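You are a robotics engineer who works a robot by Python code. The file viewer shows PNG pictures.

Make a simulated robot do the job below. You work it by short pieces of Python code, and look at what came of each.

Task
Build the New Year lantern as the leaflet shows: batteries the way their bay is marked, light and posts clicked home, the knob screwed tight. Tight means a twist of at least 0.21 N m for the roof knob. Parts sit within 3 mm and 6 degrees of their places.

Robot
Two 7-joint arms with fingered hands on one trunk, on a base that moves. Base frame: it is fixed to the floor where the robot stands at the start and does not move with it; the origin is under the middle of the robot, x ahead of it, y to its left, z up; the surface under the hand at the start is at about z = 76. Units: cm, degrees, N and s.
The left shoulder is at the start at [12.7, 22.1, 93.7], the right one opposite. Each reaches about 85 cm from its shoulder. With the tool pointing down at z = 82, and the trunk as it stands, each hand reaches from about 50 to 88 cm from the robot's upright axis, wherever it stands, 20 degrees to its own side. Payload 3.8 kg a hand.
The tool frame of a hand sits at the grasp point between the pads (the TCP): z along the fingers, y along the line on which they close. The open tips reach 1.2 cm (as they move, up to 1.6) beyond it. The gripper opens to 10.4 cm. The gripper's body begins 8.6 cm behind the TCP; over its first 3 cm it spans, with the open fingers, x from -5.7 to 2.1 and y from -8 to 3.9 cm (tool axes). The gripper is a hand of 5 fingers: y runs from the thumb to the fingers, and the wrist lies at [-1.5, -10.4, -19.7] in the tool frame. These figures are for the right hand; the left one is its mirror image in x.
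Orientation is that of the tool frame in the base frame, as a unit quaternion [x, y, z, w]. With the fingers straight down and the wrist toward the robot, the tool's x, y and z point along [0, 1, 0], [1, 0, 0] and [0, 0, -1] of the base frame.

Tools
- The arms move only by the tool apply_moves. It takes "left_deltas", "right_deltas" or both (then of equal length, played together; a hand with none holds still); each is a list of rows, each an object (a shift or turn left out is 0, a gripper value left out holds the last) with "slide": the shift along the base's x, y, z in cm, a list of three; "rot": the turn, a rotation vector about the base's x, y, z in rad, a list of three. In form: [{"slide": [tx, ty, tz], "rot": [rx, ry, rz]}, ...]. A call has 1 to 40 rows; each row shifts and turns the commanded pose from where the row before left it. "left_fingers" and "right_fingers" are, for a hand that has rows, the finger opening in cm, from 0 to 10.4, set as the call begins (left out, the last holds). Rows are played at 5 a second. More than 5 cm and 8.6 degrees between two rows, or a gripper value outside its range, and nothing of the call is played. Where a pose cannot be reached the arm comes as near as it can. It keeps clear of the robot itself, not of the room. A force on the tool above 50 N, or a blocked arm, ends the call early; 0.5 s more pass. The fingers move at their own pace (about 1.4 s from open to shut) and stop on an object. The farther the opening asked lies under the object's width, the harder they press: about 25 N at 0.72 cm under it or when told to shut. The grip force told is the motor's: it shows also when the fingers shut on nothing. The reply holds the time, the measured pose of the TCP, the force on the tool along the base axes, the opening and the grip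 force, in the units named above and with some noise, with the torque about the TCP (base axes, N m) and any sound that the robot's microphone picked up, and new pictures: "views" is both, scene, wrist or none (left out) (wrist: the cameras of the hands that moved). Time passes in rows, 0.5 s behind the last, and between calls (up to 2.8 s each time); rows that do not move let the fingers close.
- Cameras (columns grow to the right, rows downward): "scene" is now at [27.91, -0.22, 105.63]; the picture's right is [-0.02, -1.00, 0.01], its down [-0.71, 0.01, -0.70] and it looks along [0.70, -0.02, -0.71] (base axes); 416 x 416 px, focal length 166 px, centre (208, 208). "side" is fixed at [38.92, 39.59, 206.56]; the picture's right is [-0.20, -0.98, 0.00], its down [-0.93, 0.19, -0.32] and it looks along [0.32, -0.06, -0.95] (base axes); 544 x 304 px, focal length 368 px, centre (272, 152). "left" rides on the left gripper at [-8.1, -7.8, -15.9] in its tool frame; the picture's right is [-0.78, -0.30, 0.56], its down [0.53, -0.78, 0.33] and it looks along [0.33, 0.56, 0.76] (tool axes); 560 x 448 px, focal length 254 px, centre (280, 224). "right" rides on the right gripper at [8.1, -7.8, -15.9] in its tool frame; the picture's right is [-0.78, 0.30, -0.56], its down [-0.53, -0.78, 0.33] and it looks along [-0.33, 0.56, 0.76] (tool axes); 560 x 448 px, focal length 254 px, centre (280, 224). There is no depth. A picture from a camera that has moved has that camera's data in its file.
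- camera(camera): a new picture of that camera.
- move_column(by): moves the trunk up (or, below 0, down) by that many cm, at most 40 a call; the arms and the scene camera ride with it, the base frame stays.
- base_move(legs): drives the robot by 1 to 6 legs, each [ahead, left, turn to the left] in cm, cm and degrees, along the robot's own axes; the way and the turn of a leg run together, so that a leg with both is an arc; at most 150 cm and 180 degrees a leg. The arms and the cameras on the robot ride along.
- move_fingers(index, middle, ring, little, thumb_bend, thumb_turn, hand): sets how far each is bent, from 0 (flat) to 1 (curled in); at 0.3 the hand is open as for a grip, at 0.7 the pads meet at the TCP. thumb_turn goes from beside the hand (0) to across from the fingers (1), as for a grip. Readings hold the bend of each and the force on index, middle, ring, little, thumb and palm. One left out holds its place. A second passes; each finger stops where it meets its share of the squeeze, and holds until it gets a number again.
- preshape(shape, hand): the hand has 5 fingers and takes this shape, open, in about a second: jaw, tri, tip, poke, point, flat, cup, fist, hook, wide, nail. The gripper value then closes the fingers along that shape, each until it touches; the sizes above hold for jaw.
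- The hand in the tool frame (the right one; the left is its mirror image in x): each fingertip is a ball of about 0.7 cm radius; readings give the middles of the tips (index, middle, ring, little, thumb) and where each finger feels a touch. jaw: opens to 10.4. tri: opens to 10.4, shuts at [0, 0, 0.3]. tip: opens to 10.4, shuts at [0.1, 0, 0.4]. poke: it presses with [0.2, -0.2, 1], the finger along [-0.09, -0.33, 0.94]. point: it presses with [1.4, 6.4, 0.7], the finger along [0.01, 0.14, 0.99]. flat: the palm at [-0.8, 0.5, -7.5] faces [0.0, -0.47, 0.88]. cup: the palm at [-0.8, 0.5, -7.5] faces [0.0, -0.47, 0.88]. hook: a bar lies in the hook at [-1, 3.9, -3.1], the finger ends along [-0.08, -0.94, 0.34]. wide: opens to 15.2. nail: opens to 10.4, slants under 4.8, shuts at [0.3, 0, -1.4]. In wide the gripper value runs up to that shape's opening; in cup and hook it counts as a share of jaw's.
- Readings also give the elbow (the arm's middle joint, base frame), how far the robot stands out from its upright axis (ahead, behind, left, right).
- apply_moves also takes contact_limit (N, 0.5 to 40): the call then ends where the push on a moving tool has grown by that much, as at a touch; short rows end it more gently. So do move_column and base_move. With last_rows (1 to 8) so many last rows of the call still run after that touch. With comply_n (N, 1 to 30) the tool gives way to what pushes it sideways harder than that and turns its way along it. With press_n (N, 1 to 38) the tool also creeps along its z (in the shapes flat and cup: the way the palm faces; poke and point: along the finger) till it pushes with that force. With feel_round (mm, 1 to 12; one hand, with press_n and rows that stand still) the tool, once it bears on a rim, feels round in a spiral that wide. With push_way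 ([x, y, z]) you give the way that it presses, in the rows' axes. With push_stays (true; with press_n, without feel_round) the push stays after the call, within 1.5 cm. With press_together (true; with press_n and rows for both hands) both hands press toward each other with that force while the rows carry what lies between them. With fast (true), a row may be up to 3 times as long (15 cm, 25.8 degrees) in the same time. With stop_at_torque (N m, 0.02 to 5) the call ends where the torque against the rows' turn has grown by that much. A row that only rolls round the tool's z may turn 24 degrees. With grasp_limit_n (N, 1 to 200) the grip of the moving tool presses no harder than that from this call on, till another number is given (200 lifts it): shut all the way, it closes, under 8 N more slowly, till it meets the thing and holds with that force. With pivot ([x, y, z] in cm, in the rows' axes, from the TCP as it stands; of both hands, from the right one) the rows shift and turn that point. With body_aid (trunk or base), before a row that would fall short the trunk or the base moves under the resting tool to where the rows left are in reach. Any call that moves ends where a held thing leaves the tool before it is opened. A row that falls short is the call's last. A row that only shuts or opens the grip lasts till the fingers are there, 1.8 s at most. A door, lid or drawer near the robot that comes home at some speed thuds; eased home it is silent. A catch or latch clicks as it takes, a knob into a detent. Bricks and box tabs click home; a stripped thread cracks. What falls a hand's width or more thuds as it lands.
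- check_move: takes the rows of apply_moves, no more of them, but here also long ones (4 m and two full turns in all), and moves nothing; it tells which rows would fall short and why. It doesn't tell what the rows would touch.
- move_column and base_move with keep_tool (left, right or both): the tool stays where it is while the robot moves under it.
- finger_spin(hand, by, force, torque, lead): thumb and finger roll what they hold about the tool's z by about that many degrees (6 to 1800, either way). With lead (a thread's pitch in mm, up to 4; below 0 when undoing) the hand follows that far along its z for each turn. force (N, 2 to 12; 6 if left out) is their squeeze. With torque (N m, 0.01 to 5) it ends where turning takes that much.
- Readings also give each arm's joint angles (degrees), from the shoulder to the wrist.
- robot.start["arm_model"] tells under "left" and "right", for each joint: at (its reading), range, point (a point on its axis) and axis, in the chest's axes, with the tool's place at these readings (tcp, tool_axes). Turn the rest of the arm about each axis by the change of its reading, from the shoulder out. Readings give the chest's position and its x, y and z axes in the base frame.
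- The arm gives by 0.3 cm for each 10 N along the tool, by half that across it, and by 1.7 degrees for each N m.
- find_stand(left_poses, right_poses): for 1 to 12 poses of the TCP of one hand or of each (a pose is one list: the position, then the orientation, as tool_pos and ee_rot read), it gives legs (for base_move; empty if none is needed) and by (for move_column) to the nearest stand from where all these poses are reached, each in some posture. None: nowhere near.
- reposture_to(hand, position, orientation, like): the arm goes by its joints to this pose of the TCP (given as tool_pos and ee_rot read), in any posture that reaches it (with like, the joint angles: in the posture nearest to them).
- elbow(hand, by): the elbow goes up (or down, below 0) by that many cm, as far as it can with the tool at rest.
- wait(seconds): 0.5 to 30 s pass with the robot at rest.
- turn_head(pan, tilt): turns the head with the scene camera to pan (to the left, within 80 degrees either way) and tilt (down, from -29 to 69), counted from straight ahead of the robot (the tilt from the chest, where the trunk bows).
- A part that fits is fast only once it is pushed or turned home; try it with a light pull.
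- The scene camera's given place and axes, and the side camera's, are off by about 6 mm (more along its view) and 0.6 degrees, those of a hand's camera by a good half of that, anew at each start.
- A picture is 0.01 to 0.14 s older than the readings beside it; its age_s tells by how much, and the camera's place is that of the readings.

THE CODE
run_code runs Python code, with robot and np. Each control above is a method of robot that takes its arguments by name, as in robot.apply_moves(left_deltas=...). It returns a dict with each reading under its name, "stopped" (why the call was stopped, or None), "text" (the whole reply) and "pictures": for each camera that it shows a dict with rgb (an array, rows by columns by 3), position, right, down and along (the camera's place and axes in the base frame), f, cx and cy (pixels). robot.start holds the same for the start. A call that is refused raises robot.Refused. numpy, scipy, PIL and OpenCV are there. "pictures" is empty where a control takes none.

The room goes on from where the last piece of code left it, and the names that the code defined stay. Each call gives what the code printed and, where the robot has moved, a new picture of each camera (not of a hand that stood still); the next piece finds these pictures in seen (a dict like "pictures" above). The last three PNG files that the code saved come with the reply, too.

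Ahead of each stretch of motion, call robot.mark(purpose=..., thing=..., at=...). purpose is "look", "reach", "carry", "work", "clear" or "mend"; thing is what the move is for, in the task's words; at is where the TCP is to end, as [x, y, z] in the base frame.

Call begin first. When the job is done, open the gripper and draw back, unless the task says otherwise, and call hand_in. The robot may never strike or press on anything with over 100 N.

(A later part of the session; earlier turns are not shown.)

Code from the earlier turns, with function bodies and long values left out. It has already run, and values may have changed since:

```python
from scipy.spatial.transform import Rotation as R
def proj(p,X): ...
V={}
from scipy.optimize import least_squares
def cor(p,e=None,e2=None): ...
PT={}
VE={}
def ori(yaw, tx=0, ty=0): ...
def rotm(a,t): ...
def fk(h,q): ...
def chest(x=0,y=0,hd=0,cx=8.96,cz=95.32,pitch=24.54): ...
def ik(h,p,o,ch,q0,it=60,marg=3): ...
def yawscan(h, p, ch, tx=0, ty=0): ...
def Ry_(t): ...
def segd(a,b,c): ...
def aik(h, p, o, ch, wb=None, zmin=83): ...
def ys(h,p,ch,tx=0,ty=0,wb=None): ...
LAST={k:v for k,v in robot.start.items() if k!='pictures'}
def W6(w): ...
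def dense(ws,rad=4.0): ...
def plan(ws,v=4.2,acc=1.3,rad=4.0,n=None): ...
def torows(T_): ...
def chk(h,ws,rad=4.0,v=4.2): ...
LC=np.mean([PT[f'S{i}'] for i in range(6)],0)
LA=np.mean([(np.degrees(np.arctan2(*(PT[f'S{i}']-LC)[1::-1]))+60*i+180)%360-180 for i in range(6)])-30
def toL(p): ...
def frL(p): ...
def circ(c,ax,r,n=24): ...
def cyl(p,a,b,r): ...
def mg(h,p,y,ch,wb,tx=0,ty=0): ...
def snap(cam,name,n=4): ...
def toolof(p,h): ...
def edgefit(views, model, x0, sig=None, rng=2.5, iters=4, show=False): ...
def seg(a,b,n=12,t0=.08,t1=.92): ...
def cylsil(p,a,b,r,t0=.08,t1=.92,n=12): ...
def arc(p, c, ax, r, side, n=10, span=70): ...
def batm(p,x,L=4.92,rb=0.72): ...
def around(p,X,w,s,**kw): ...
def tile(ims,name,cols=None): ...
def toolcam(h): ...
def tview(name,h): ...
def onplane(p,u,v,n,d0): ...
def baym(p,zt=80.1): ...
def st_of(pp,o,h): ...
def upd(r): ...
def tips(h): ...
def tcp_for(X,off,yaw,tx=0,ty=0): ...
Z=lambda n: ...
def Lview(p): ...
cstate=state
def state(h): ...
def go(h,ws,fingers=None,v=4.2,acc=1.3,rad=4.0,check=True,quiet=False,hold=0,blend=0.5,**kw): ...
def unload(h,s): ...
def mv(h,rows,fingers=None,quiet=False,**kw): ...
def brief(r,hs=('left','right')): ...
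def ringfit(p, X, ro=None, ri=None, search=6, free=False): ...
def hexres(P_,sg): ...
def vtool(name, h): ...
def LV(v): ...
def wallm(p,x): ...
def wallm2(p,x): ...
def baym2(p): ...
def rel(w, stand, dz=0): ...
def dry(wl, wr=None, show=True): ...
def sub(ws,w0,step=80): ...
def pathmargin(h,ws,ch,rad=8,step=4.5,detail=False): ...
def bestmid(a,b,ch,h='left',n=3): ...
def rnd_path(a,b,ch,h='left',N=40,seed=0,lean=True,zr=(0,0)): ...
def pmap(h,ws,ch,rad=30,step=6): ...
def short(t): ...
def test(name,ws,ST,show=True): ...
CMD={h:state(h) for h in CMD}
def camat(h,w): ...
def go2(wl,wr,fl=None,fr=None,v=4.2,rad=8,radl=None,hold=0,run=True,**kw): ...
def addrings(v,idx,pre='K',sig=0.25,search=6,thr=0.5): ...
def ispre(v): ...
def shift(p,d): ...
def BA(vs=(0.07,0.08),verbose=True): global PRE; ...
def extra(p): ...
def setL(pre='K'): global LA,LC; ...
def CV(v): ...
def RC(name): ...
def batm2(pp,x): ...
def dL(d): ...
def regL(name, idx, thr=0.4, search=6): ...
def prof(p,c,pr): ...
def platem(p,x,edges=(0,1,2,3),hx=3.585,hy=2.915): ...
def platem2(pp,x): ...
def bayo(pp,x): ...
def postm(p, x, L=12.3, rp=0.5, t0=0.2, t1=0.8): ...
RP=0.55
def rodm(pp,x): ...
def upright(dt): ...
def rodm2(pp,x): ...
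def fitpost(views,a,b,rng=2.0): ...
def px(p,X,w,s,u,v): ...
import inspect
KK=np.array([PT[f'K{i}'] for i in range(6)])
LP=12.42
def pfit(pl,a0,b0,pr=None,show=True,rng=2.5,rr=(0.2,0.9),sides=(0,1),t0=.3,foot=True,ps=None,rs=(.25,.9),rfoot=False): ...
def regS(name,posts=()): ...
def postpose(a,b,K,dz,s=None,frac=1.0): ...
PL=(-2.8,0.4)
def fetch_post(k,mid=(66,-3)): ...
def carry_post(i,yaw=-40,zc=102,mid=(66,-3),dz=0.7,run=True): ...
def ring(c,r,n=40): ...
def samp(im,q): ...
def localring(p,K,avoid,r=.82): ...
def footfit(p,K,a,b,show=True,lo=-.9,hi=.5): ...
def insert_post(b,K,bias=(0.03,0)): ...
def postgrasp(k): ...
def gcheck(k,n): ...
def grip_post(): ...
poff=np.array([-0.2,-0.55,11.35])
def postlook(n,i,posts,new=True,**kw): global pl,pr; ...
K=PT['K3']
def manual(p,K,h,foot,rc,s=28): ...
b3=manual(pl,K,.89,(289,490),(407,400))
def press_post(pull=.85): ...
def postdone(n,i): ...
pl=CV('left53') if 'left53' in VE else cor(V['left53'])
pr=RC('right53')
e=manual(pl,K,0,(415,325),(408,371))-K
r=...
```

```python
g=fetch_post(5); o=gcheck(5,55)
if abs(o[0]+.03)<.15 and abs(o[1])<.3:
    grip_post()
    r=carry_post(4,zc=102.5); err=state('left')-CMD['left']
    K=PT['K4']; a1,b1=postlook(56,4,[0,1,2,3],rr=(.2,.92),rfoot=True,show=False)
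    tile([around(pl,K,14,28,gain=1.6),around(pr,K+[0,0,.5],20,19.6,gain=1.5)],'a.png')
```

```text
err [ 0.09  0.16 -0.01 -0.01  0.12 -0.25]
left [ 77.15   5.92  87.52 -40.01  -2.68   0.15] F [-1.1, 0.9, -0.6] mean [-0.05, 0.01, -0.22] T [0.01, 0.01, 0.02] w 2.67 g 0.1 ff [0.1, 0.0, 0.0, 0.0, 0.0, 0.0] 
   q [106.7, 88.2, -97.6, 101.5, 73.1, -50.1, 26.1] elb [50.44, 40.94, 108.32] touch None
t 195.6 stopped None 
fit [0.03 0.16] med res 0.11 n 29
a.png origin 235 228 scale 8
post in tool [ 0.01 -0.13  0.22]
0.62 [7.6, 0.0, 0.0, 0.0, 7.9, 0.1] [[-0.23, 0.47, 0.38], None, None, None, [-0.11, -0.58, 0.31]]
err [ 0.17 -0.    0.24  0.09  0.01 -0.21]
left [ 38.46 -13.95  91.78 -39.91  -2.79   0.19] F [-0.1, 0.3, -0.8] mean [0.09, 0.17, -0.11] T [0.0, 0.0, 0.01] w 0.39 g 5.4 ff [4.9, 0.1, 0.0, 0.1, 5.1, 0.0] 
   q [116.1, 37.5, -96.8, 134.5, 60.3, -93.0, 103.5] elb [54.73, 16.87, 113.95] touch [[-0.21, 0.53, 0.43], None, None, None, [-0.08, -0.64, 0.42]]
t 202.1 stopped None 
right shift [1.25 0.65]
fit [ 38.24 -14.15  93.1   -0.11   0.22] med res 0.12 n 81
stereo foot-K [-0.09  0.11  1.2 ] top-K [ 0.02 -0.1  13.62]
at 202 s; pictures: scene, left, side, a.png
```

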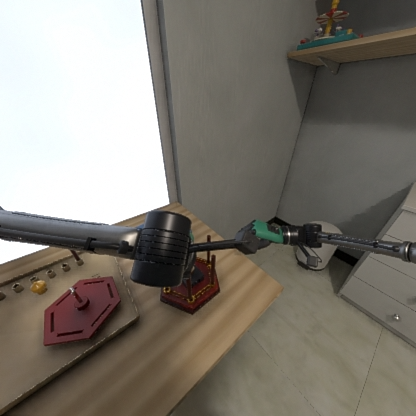

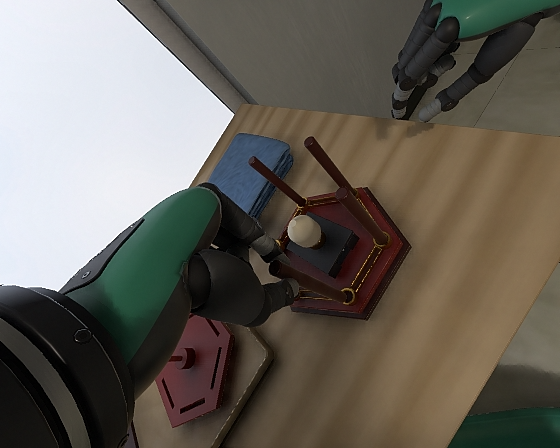

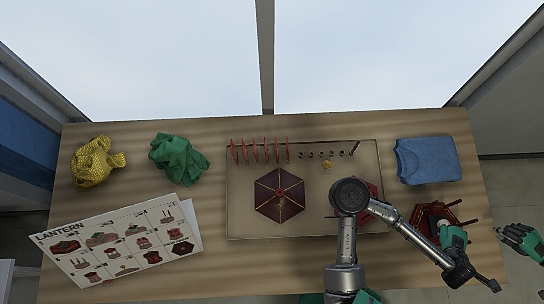

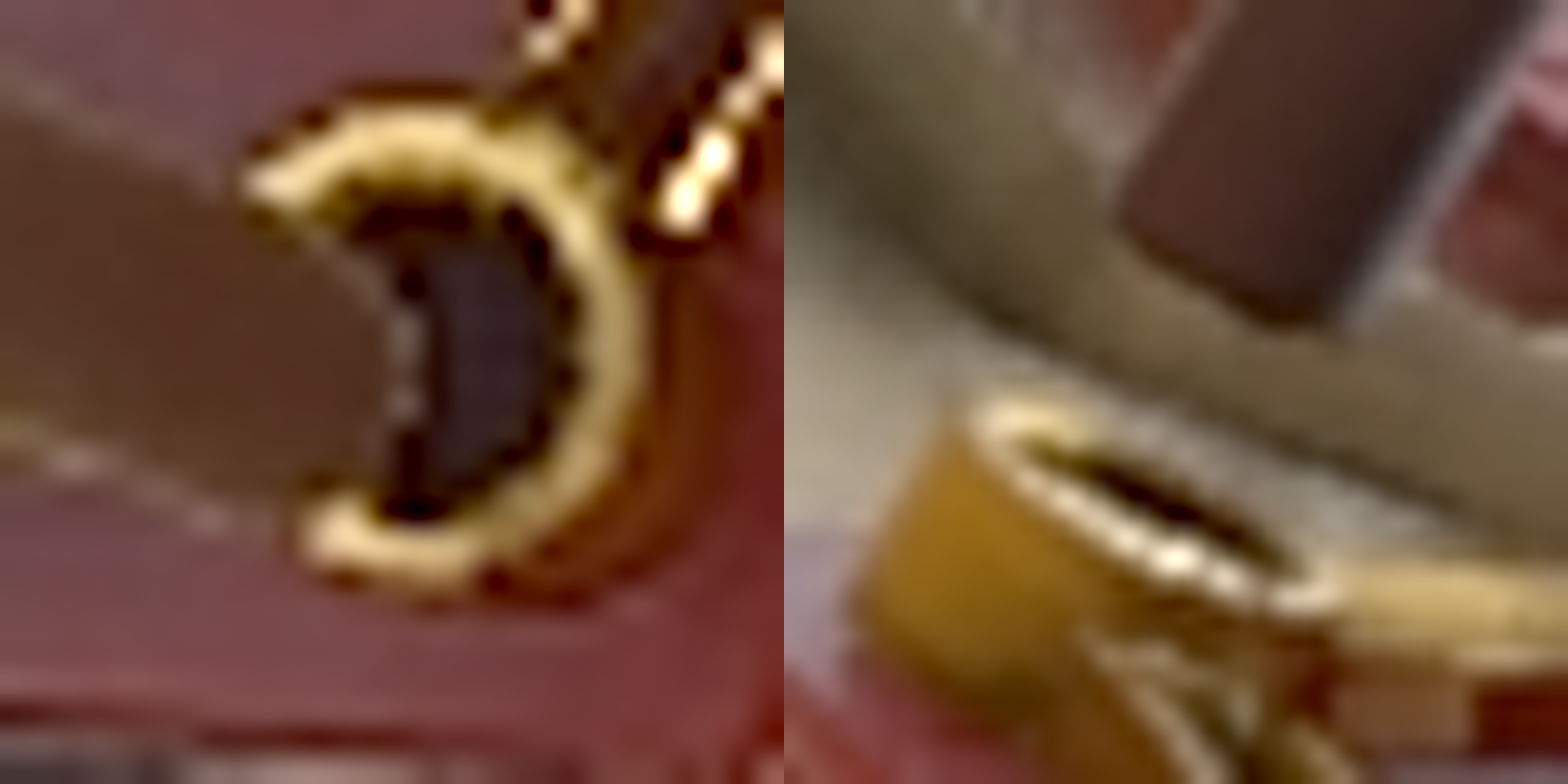

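```python
def manual2(K,fl,rl,fr,rr,sl=28,sr=19.6):
    ul=proj(pl,K)+(np.array(fl,float)-rl)/sl; ur=proj(pr,K)+(np.array(fr,float)-rr)/sr
    s=least_squares(lambda X:np.r_[proj(pl,X)-ul,proj(pr,X)-ur],K+[0,0,1]); print('rel',s.x-K,'res',s.fun); return s.x
b3=manual2(K,(280,372),(422,343),(1236,262),(1152,502)); print(manual(pl,K,1.15,(280,372),(422,343))-K, err)
for _ in range(3): print(cstate('left') if False else '',end='')
print(V['left56']['position'], LAST['left_fingertips'])
```

```text
rel [-0.04  0.29  1.25] res [-0.11 -0.17 -0.16 -0.02]
[-0.01  0.31  1.15] [ 0.17 -0.    0.24  0.09  0.01 -0.21]
[ 26.65 -14.7  107.21] [[-0.17, 1.01, 0.49], [0.89, -0.26, -5.8], [2.57, -0.38, -6.47], [3.7, -0.69, -6.95], [0.0, -1.23, 0.3]]
at 202 s; pictures: none, as the robot has not moved
```

```python
r=insert_post(b3-err[:3]*.5,K,bias=(0,0))
if not r['stopped'] and LAST['left_contact_force'][2]<2: press_post(.92)
postdone(57,4)
```

```text
left [ 38.57 -14.2   89.96 -39.78  -2.84   0.24] F [0.0, 0.4, -0.7] mean None T [0.04, 0.02, -0.01] w 0.39 g 5.1 ff [5.0, 0.0, 0.0, 0.0, 5.1, 0.1] 
   q [114.0, 36.8, -98.9, 134.1, 56.9, -92.2, 104.6] elb [54.78, 16.26, 113.09] touch [[-0.17, 0.47, 0.37], None, None, None, [-0.18, -0.53, 0.39]]
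t 203.8 stopped None 
left [ 38.62 -14.26  88.83 -39.82  -3.03   0.13] F [2.5, 2.9, 9.9] mean [1.92, 2.93, 9.21] T [-0.01, 0.04, -0.02] w 0.76 g 11.6 ff [12.4, 0.1, 0.0, 0.0, 12.3, 0.0] 
   q [112.8, 36.5, -100.0, 133.9, 54.9, -91.8, 105.2] elb [54.55, 16.28, 112.46] touch [[-0.26, 0.42, 0.3], None, None, None, [-0.13, -0.65, 0.3]]
t 205.4 stopped None {'heard': 'snap'}
HEARD snap
left [ 38.54 -14.25  89.47 -39.86  -2.88   0.17] F [2.1, 1.8, 0.0] mean [0.51, 1.14, -0.79] T [0.01, 0.0, 0.02] w 0.01 g 11.9 ff [0.0, 0.1, 0.1, 0.0, 0.0, 0.0] 
   q [113.2, 36.6, -99.1, 133.9, 56.0, -92.2, 104.7] elb [54.44, 16.04, 112.92] touch None
t 207.4 stopped stopped in row 6 (left hand): the held thing left the tool; the commanded pose is now the measured one 
right shift [0.4  2.78]
at 207 s; pictures: scene, left, side, a.png
```

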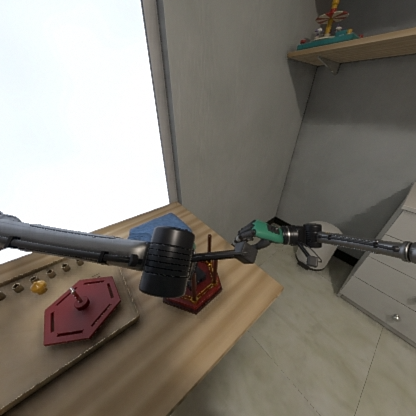

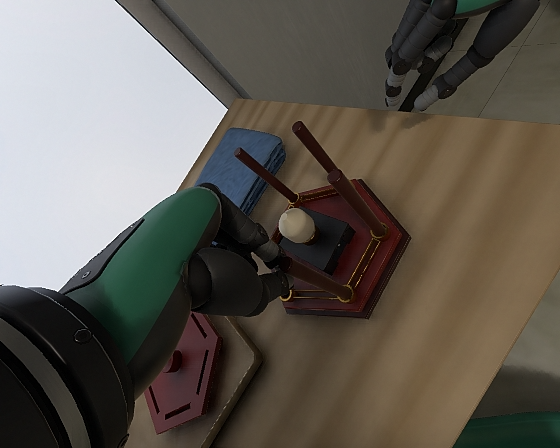

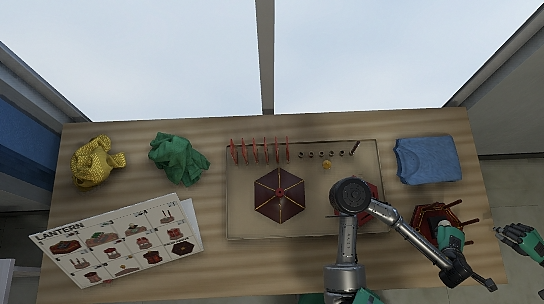

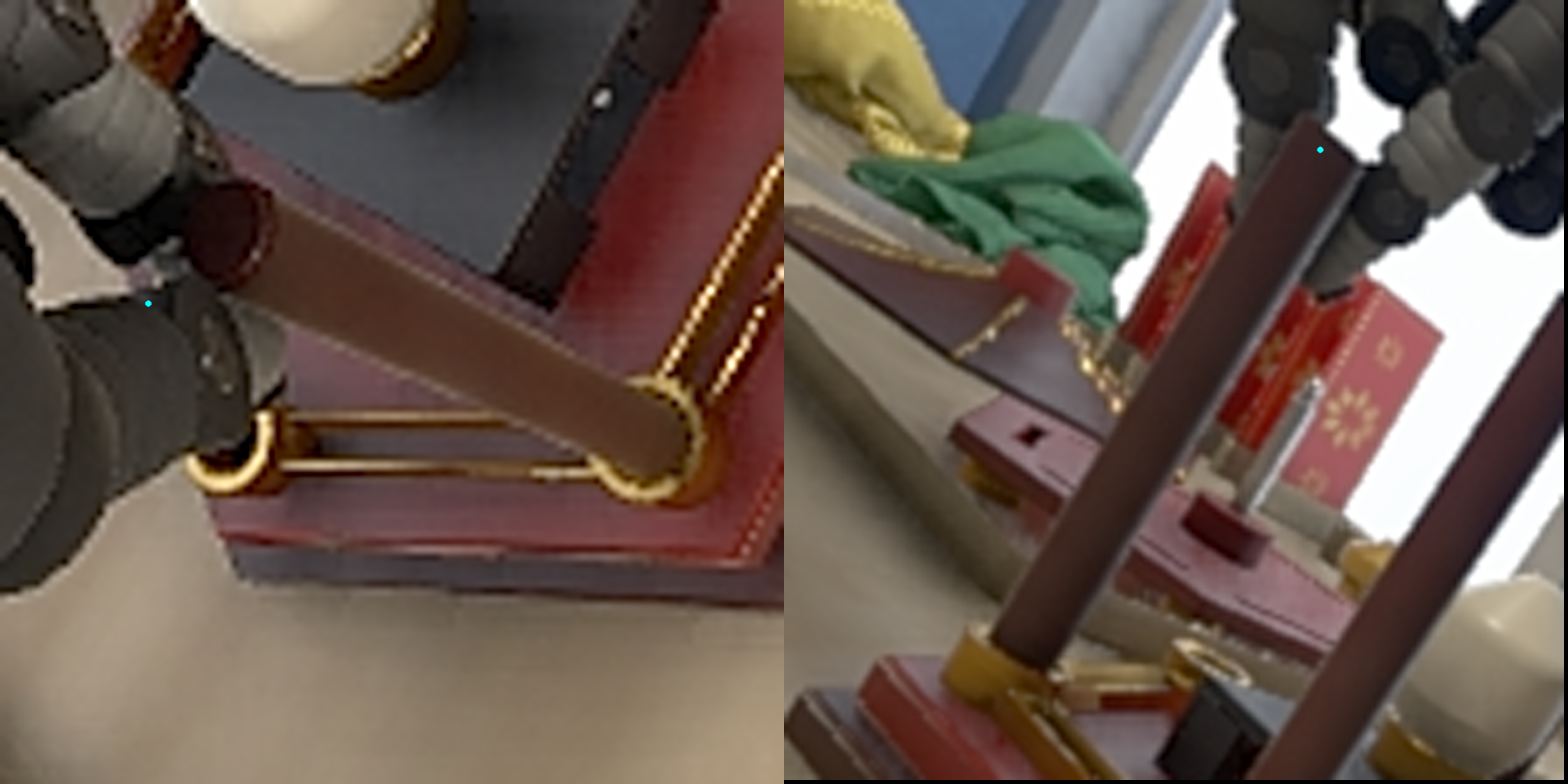

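```python
c=CMD['left'].copy()
robot.mark(purpose='clear',thing='post',at=[float(c[0]+2),float(c[1]+2),96.0])
r=go('left',[c+[0.5,0.6,0.2,0,0,0],c+[0.8,1.0,3.5,0,0,0],(44,-9.5,96.5,-40,*PL)],rad=[.4,2],fingers=None,v=3.5,acc=.7,hold=2)
pl=snap('left','left58'); snap('right','right58'); pr=RC('right58'); ps=snap('scene','scene58')
TT=np.r_[KK,KK+[0,0,11.2]]
tile([around(pl,[44,-18.8,84],110,4,gain=1.3,pts=proj(pl,TT)),around(pr,[44,-18.8,84],146,3,pts=proj(pr,TT))],'a.png')
```

```text
err [ 0.04  0.01 -0.09  0.19 -0.04 -0.22]
left [ 44.04  -9.49  96.41 -39.81  -2.84   0.19] F [-0.2, -0.2, 0.3] mean [-0.09, 0.01, -0.18] T [0.05, 0.05, 0.04] w 0.01 g 12.0 ff [0.1, 0.0, 0.0, 0.1, 0.1, 0.0] 
   q [121.1, 54.6, -91.7, 138.9, 67.5, -91.2, 90.0] elb [55.7, 25.67, 114.28] touch None
t 209.9 stopped None 
right shift [0.42 2.73]
at 214 s; pictures: scene, left, side, a.png
```

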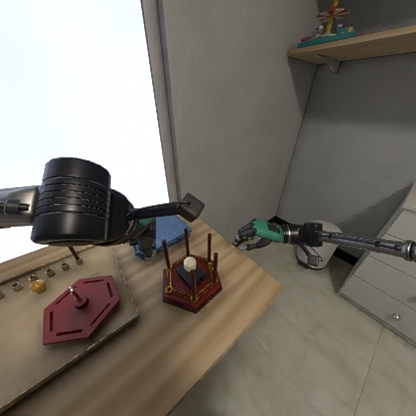

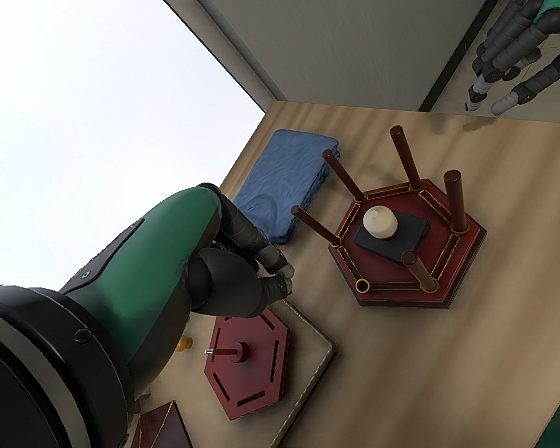

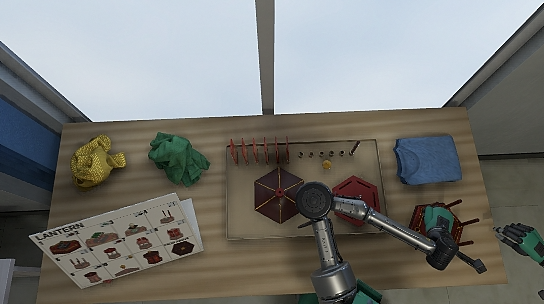

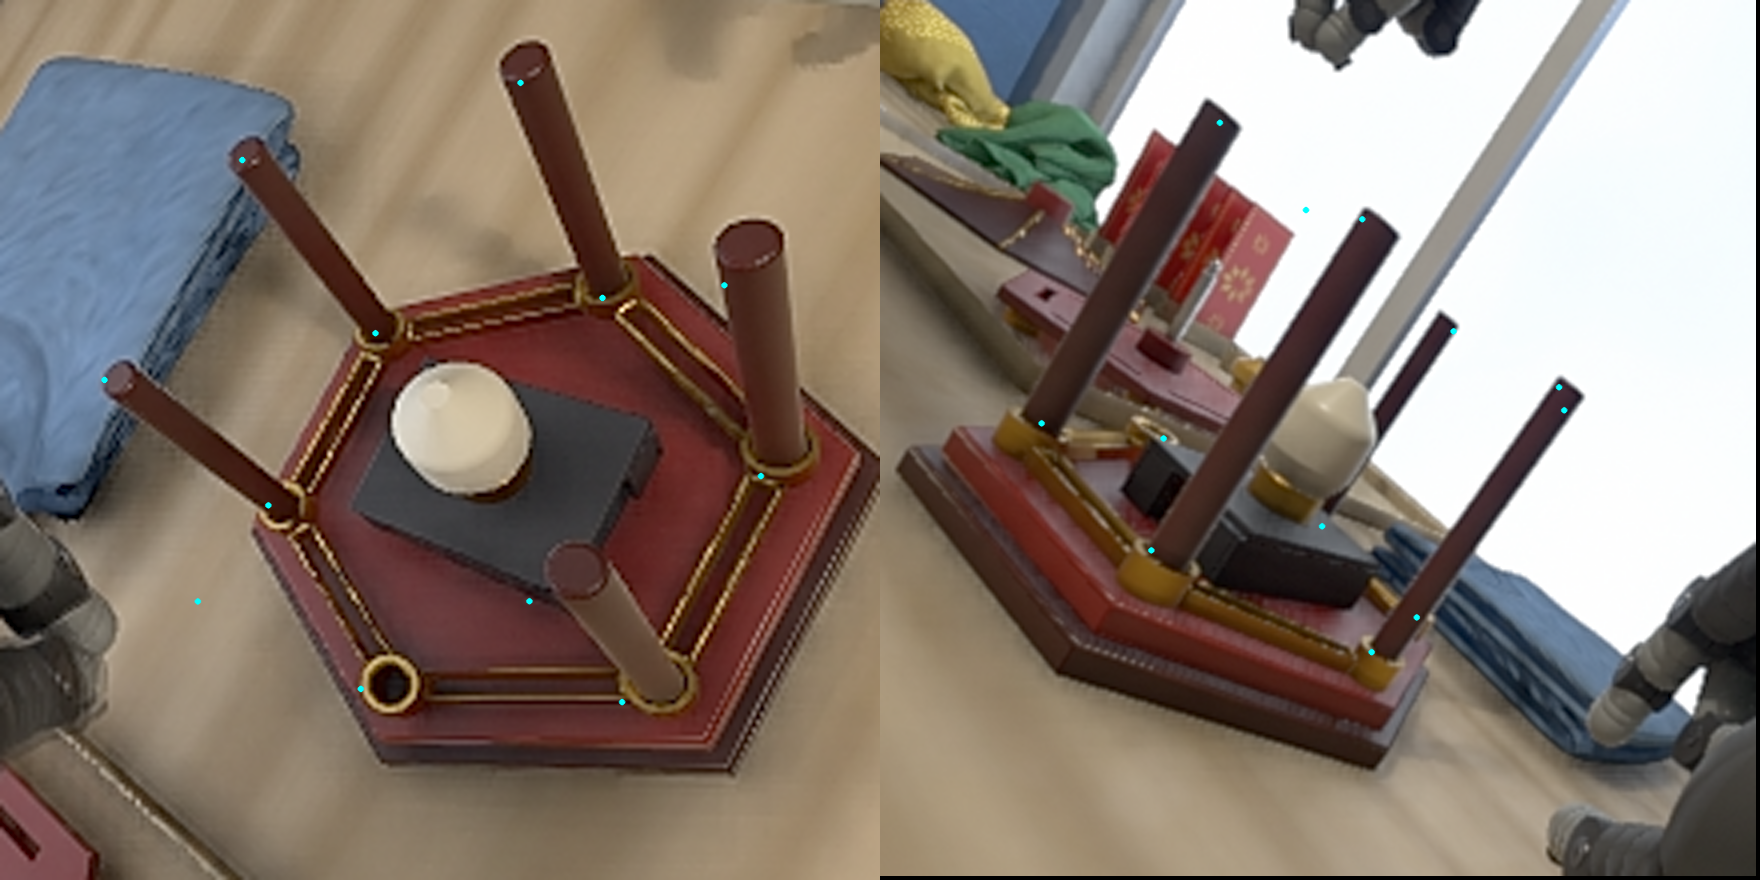

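```python
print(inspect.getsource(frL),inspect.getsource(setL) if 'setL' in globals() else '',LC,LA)
KL=R.from_euler('z',-LA,degrees=True).apply(KK-np.r_[LC[:2],0]); print(KL)
KL=np.array([[7.5*np.cos(np.radians(30-60*i)),7.5*np.sin(np.radians(30-60*i)),79.48] for i in range(6)])
def KW(x): return R.from_euler('z',x[2],degrees=True).apply(KL)+[x[0],x[1],0]
HP=11.24
def lantm(p,x,posts,spec=None):
    Kw=KW(x); L=[]
    for i in posts:
        t0,t1=(spec or {}).get(i,(.03,.85))
        L+=cylsil(p,Kw[i]+[0,0,HP],Kw[i],RP,t0,t1,14)+[arc(p,Kw[i]+[0,0,HP],[0,0,1],RP-.02,-1,8,60)]
    return L
pl=cor(V['left58'])
# coarse start from the picture
o=np.array(proj(pl,[44,-18.8,84])-110).astype(int)
U=np.array([[120,380],[247,157],[526,62],[750,244],[577,570]])/4+o
s=least_squares(lambda x:(proj(pl,KW(x)[:5]+[0,0,HP])-U).ravel(),[44,-18.8,-9]); print(s.x,s.fun.round(1))
xl=edgefit([pl],lambda p,x:lantm(p,x,range(5)),s.x,rng=2)
p0=cor(V['scene58']); p0['cx']+=.36; p0['cy']-=.5
xs=edgefit([p0],lambda p,x:lantm(p,x,range(5)),xl,rng=1.5)
c,sc,ri,res=ringfit(pl,KW(xl)[5],search=4); print(c-proj(pl,KW(xl)[5]),sc,ri)
tile([around(pl,[44,-18.8,84],110,4,gain=1.3,lines=lantm(pl,xl,range(5))),around(p0,[44,-18.8,84],44,10,gain=1.3,lines=lantm(p0,xl,range(5)))],'a.png')
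```

```text
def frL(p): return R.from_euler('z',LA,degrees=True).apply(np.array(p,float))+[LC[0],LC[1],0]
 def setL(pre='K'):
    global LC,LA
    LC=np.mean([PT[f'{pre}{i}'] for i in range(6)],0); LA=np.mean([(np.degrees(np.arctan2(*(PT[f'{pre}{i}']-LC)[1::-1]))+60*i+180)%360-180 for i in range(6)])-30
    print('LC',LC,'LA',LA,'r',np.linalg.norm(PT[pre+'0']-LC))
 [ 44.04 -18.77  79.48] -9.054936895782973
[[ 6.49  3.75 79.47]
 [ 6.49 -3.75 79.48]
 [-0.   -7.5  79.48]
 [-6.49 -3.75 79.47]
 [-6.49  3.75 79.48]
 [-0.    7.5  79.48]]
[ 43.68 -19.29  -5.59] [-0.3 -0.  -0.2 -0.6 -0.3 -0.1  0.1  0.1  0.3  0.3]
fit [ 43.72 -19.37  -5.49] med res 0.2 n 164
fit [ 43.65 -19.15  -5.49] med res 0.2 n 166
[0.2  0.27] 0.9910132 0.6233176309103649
at 214 s; pictures: a.png
```

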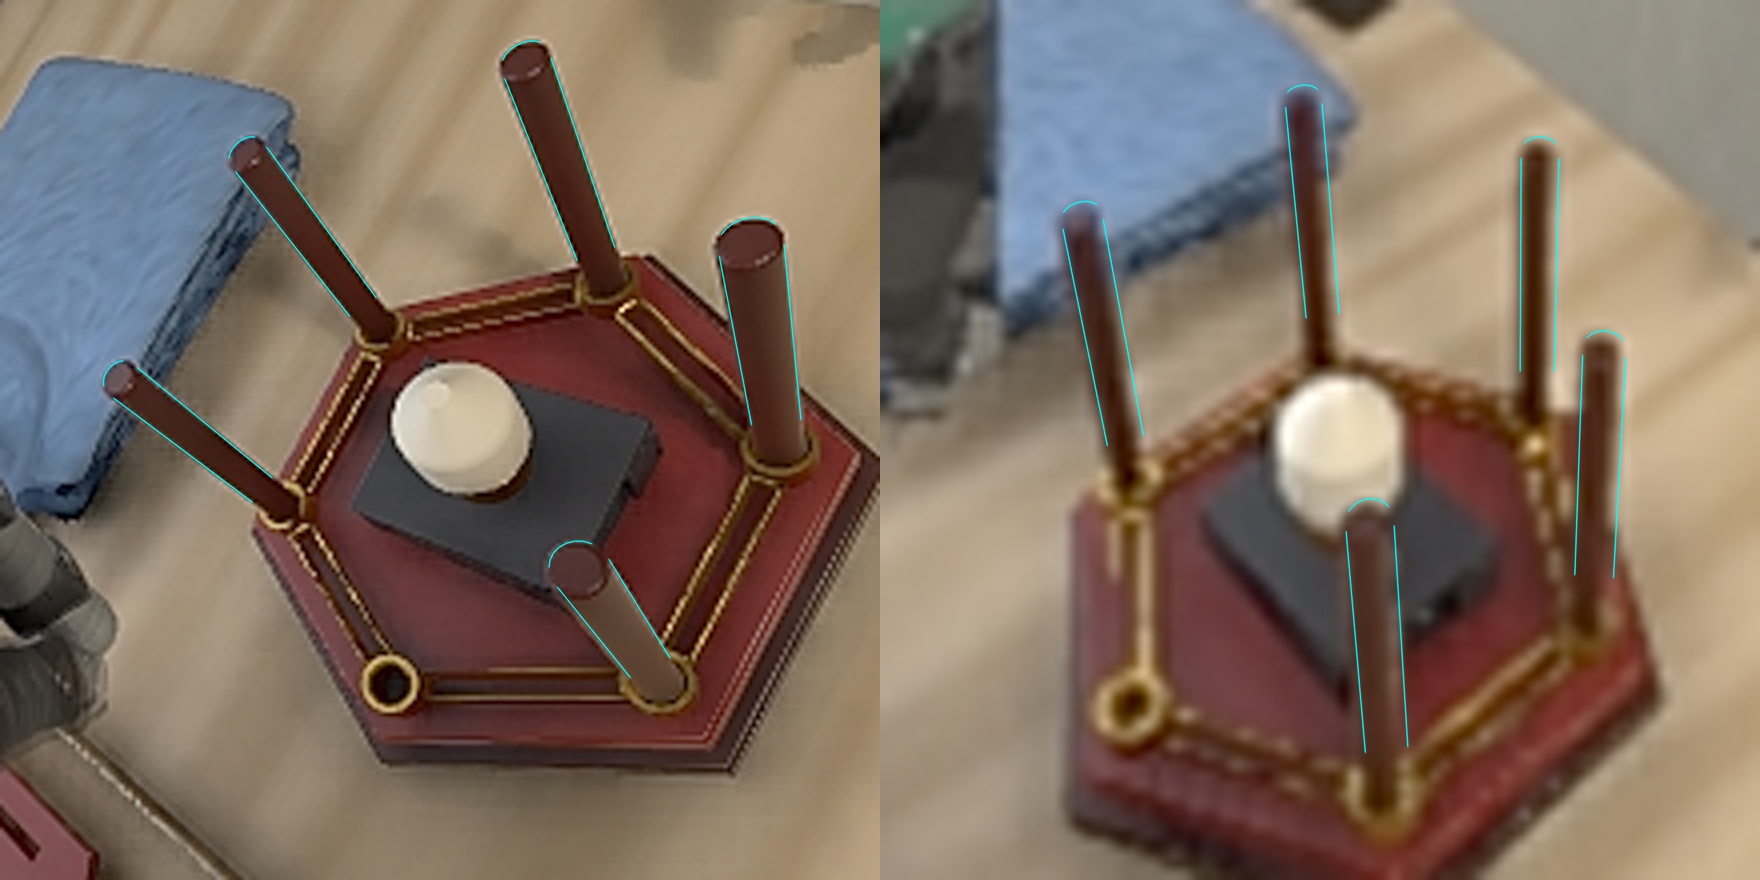

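```python
def setLX(x):
    global LX,KK,LC,LA
    LX=np.array(x,float); KK=KW(LX)
    for i in range(6): PT[f'K{i}']=KK[i]
    LC=np.array([x[0],x[1],79.48]); LA=x[2]
setLX([43.69,-19.29,-5.5])
def regP(name,posts,spec=None,prior=(.1,.12),e0=None,rng=3):
    f=lambda p,e:lantm(cor(V[name],None,e),LX,posts,spec)
    e=edgefit([cor(V[name])],f,np.zeros(6) if e0 is None else e0,sig=[prior[0]]*3+[prior[1]]*3,rng=rng,iters=5); VE[name]=e; return CV(name)
pr=regP('right58',range(5),{0:(.03,.4),1:(.03,.04)},prior=(.3,.4),rng=4); ER=VE['right58'].copy(); RREF2=pr
around(pr,[44,-18.8,84],146,3,name='b.png',lines=lantm(pr,LX,range(5))+[proj(pr,ring(KK[i],.95)) for i in range(6)])
g=postgrasp(6)
robot.mark(purpose='reach',thing='post',at=list(map(float,g[:3])))
r=go('left',[(62,-3,96.5,-40,*PL),g+[0,0,7,0,0,0],g+[0,0,1.5,0,0,0],g],fingers=2.8,rad=[15,3.5,.5],v=4.6,acc=0.9,hold=3,blend=0)
o=gcheck(6,59)
```

```text
fit [-0.13  0.41 -0.09  0.31 -0.    0.19] med res 0.14 n 157
b.png origin 42 8 scale 3
err [-0.08 -0.18  0.03 -0.06 -0.01  0.12]
left [ 76.39   1.82  87.55 -40.06  -2.81   0.52] F [-0.3, -0.1, -0.2] mean [0.11, 0.32, 0.0] T [-0.01, 0.0, -0.02] w 2.6 g 0.0 ff [0.0, 0.0, 0.0, 0.0, 0.0, 0.0] 
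   q [103.6, 82.2, -94.9, 100.7, 69.0, -51.5, 32.4] elb [51.89, 38.76, 108.68] touch None
t 217.7 stopped None 
fit [-0.    0.11] med res 0.11 n 29
a.png origin 231 231 scale 8
post in tool [ 0.32 -0.21  0.26]
at 218 s; pictures: scene, left, side, b.png, a.png
```

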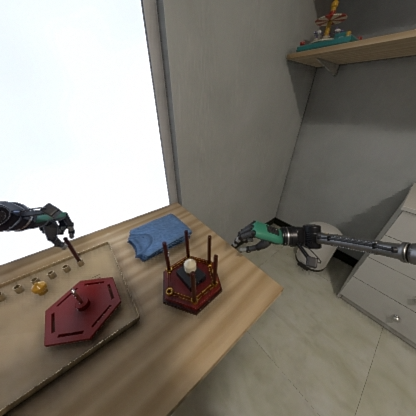

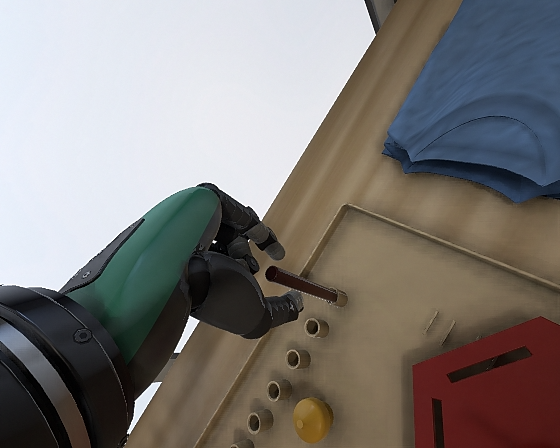

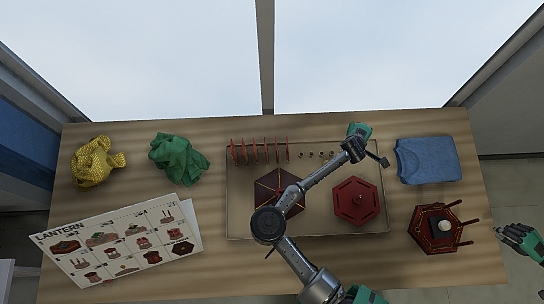

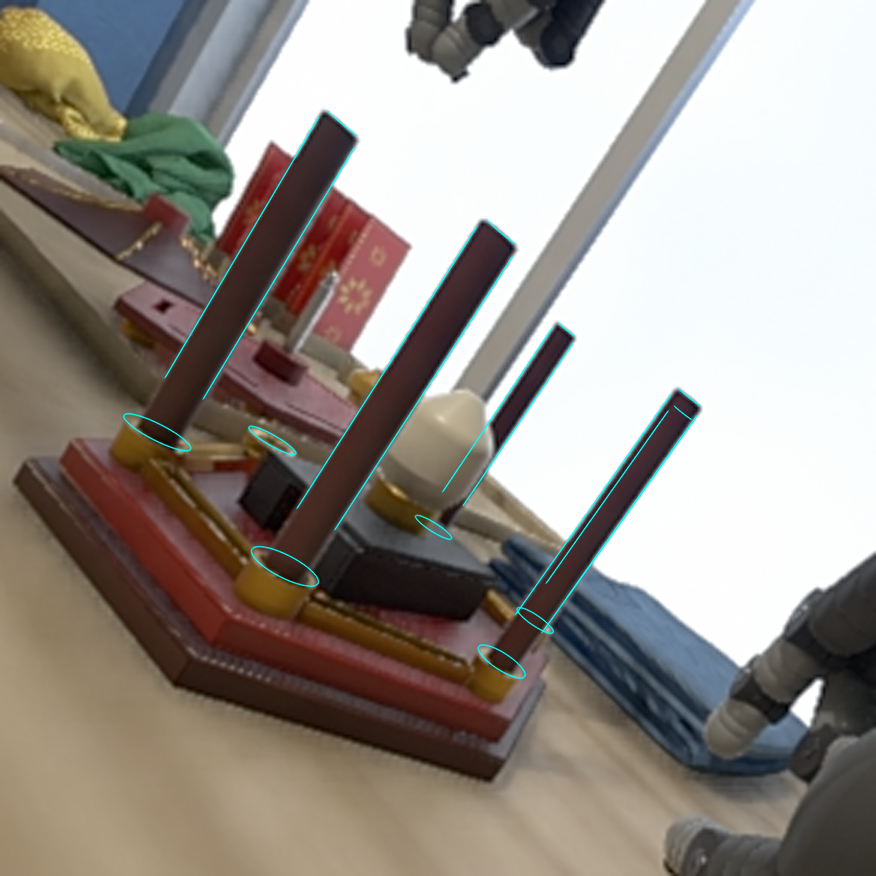

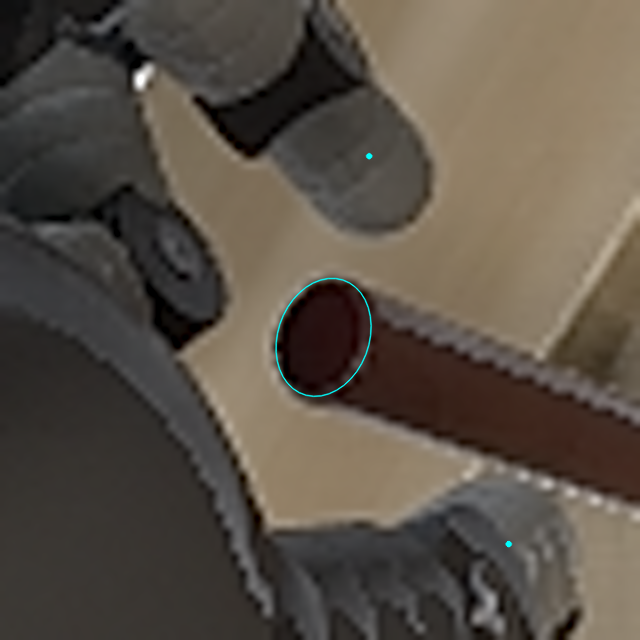

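```python
r=mv('left',[[.03,.18,0]],quiet=True)
o=gcheck(6,60)
if abs(o[0]-.07)<.13:
    grip_post()
    r=carry_post(5,zc=102.5,mid=(62,-2)); err=state('left')-CMD['left']; print(LAST['left_fingertips'])
    K=PT['K5']; snap('left','left61'); snap('right','right61')
    pl=regP('left61',[2,3,4],rng=3); pr=regP('right61',[0,2,3,4],{0:(.03,.4)},prior=(.3,.4),e0=ER)
    s=state('left'); Ro=ori(*s[3:]); b0=s[:3]+Ro.apply(poff); a0=s[:3]+Ro.apply([-.15,.0,poff[2]-LP+.02])
    a1,b1=pfit(pl,a0,b0,pr,foot=False,rr=(.2,.9));  print('stereo foot-K',b1-K,'top-K',a1-K)
    tile([around(pl,K,14,28,gain=1.6),around(pr,K+[0,0,.5],20,19.6,gain=1.5)],'b.png')
```

```text
fit [ 0.22 -0.03] med res 0.18 n 29
a.png origin 235 231 scale 8
post in tool [0.02 0.1  0.32]
0.83 [11.5, 0.0, 0.0, 0.1, 11.3, 0.0] [[-0.05, 0.64, 0.37], None, None, None, [0.01, -0.56, 0.35]]
err [-0.07  0.05 -0.05 -0.09 -0.02  0.09]
left [ 44.41 -11.68  91.5  -40.09  -2.82   0.49] F [-0.3, 0.2, -0.4] mean [0.07, -0.02, -0.38] T [0.01, 0.01, 0.02] w 0.79 g 12.3 ff [10.7, 0.1, 0.1, 0.1, 10.8, 0.1] 
   q [116.4, 50.7, -98.9, 136.0, 57.8, -87.0, 93.3] elb [55.64, 23.62, 113.6] touch [[-0.12, 0.71, 0.4], None, None, None, [-0.14, -0.52, 0.36]]
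t 224.4 stopped None 
[[-0.2, 1.15, 0.41], [0.85, -0.13, -5.92], [2.52, -0.41, -6.64], [3.69, -0.65, -6.91], [-0.11, -1.06, 0.3]]
fit [-0.04 -0.05 -0.02  0.03 -0.09  0.18] med res 0.15 n 94
fit [-0.13  0.41 -0.08  0.31 -0.02  0.17] med res 0.19 n 143
fit [ 44.5  -11.91  92.81  -0.4    0.1 ] med res 0.2 n 89
stereo foot-K [-0.32  0.01  0.92] top-K [ 0.09 -0.08 13.33]
at 224 s; pictures: scene, left, side, a.png, b.png
```

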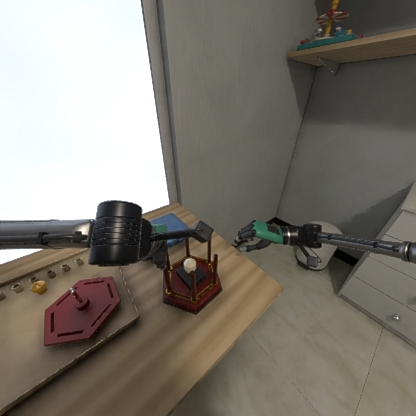

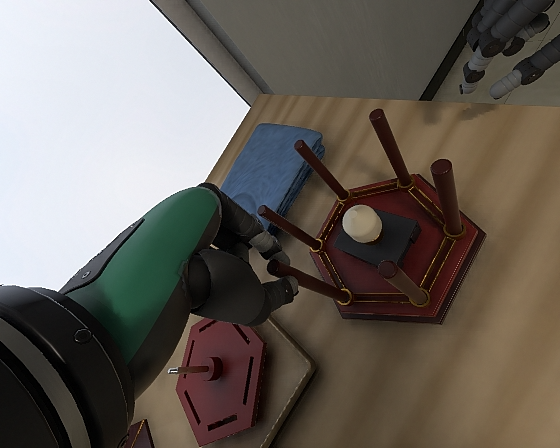

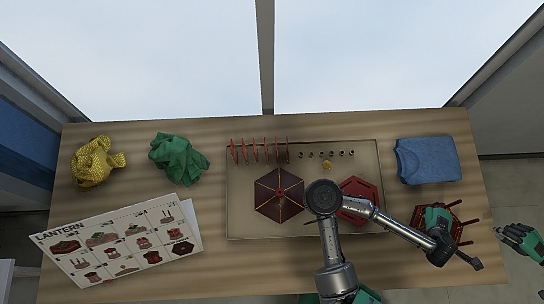

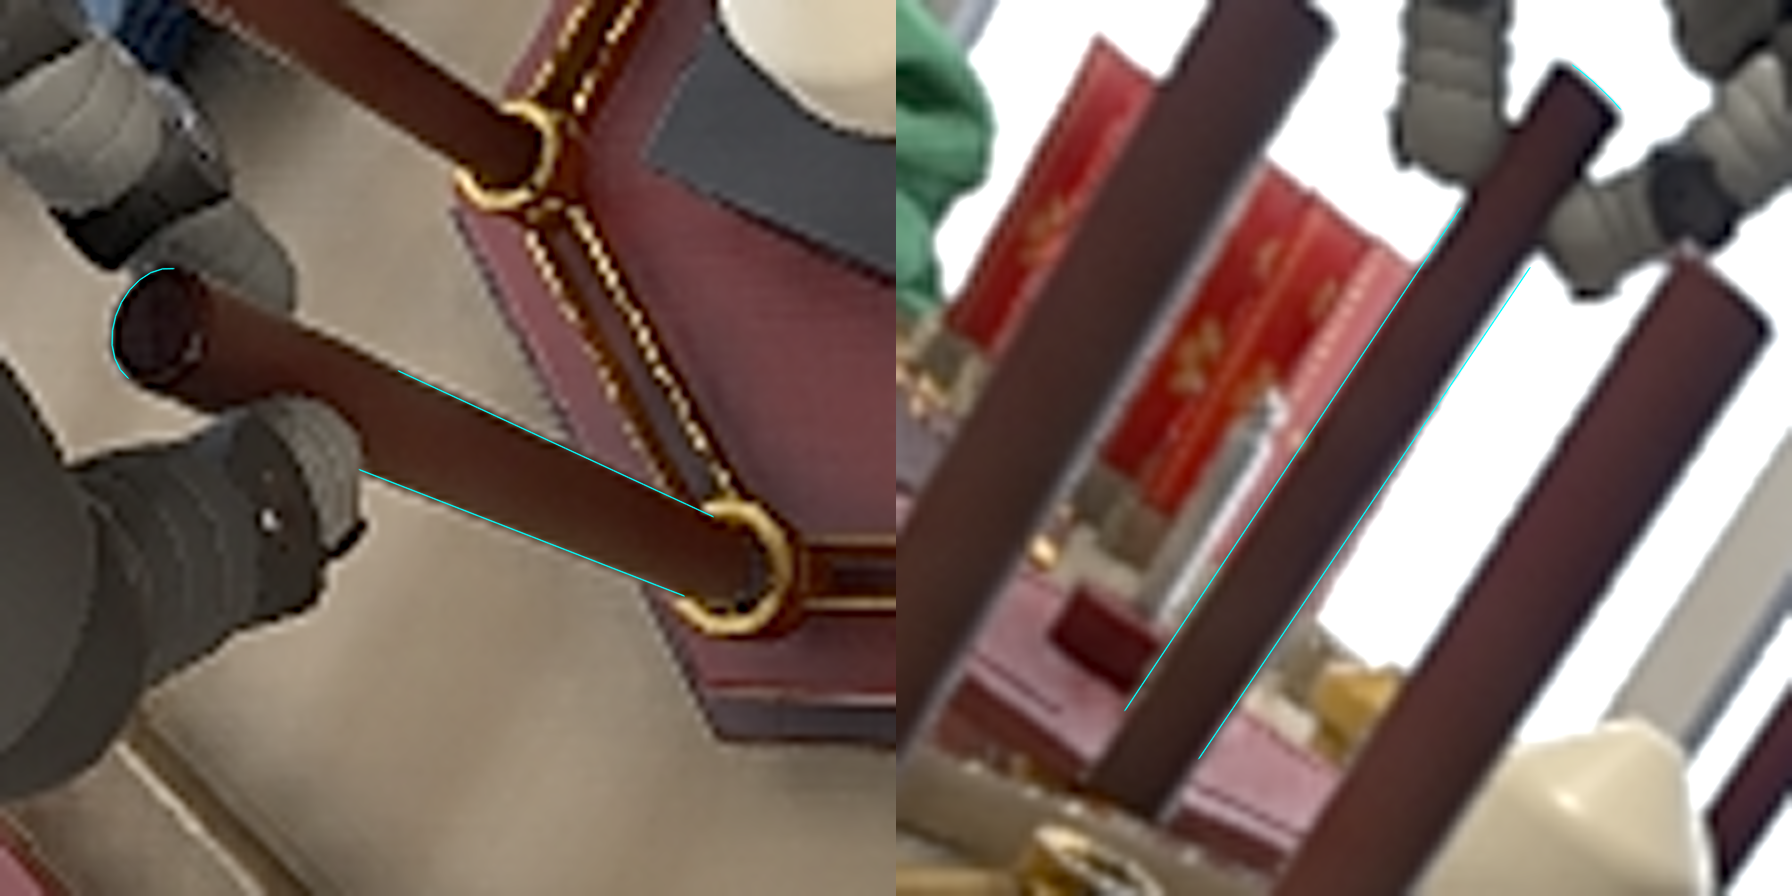

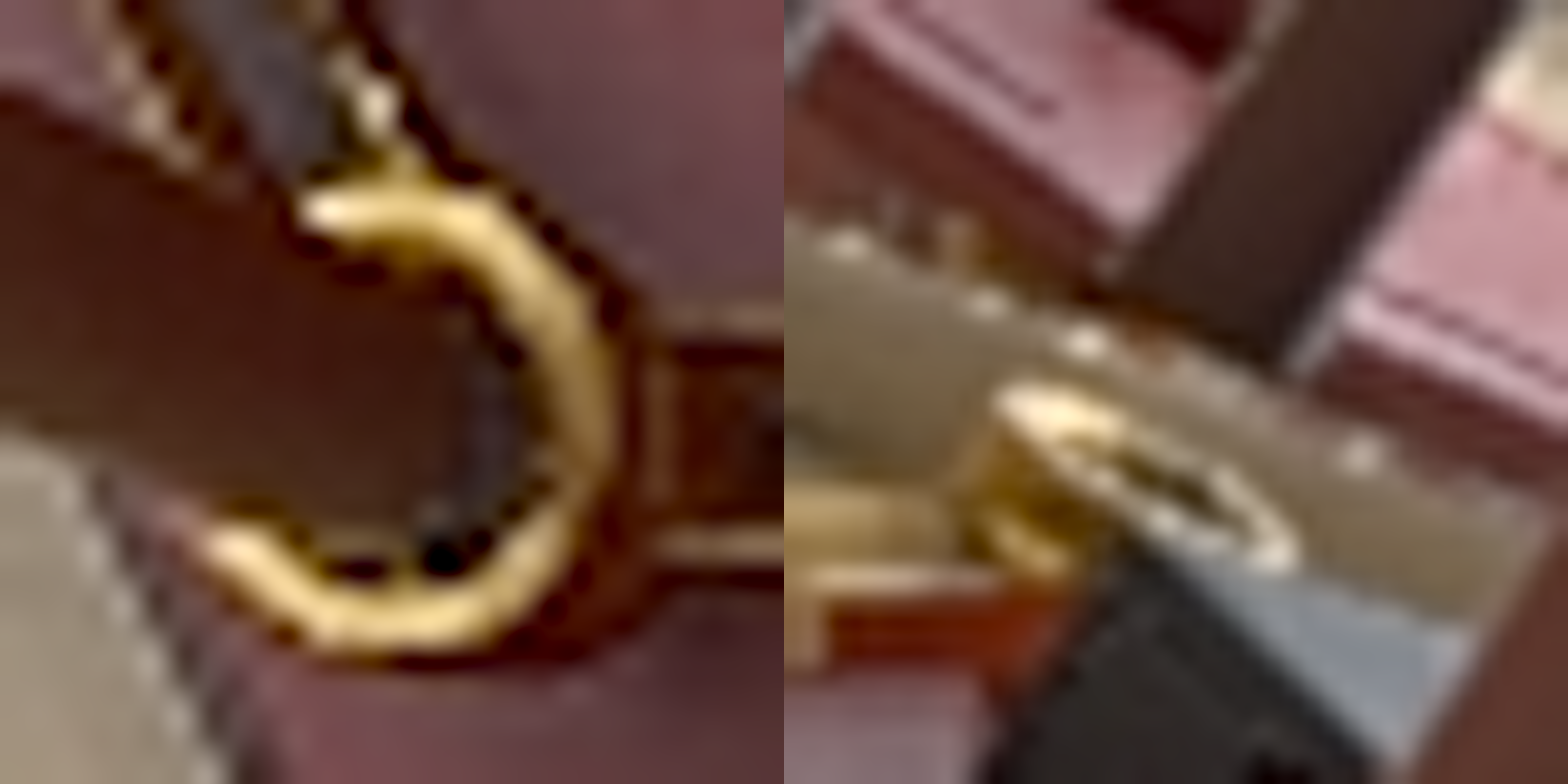

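```python
b3=manual2(K,(325,402),(388,415),(1207,322),(1145,478)); print(manual(pl,K,.9,(325,402),(388,415))-K)
b3=(b3+manual(pl,K,.9,(325,402),(388,415)))/2; print(b3-K,a1-K)
```

```text
rel [-0.22  0.02  1.1 ] res [-0.06 -0.11 -0.13 -0.02]
[-0.14  0.03  0.9 ]
[-0.18  0.03  1.  ] [ 0.09 -0.08 13.33]
at 224 s; pictures: none, as the robot has not moved
```

```python
def insert_post2(a,b,K):
    s=state('left'); d=(b-a)/np.linalg.norm(b-a); rv=np.cross(d,[0,0,-1]); Rr=R.from_rotvec(rv)
    bn=s[:3]+Rr.apply(b-s[:3]); e=bn-K; dx,dy=-e[0],-e[1]; h=e[2]-.3
    f=[.5,.5,0]; hz=[.4,.4,.2]
    rows=[{'slide':[dx*f[k],dy*f[k],-h*hz[k]],'rot':[float(v) for v in rv*f[k]]} for k in range(3)]+[[0,0,-.22],[0,0,-.25],[0,0,-.3],[0,0,-.25]]
    print(np.degrees(rv),dx,dy)
    return mv('left',rows,contact_limit=3.0)
b3=K+[-.16,.03,.97]
r=insert_post2(a1-err[:3]*.5,b3-err[:3]*.5,K)
if not r['stopped'] and LAST['left_contact_force'][2]<2: press_post(.85)
pl=snap('left','left62'); snap('right','right62'); pr=regP('right62',[0,2,3,4],{0:(.03,.4)},prior=(.3,.4),e0=ER)
i1=around(pl,K+[0,0,6],56,7,gain=1.4,pts=proj(pl,np.array([K+[0,0,HP]]))); i2=around(pr,K+[0,0,6],78,5,pts=proj(pr,np.array([K+[0,0,HP]]))); tile([i1,i2],'a.png')
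```

```text
[-0.53 -1.14 -0.  ] -0.09503395004598048 0.09635146456348487
left [ 44.35 -11.69  90.67 -40.16  -3.83   0.87] F [-0.2, 0.6, 1.0] mean None T [0.03, 0.0, -0.01] w 0.83 g 12.3 ff [11.3, 0.0, 0.0, 0.0, 11.4, 0.0] 
   q [115.1, 50.2, -100.0, 136.6, 54.7, -87.2, 94.6] elb [55.69, 23.24, 112.96] touch [[-0.22, 0.67, 0.34], None, None, None, [-0.22, -0.52, 0.29]]
t 226.3 stopped stopped in row 7 (left hand): the force on the tool changed by as much as was asked; the commanded pose now lies on the row's line, as far along as the tool got 
fit [-0.11  0.39 -0.06  0.28 -0.06  0.15] med res 0.14 n 140
at 226 s; pictures: scene, left, side, a.png
```

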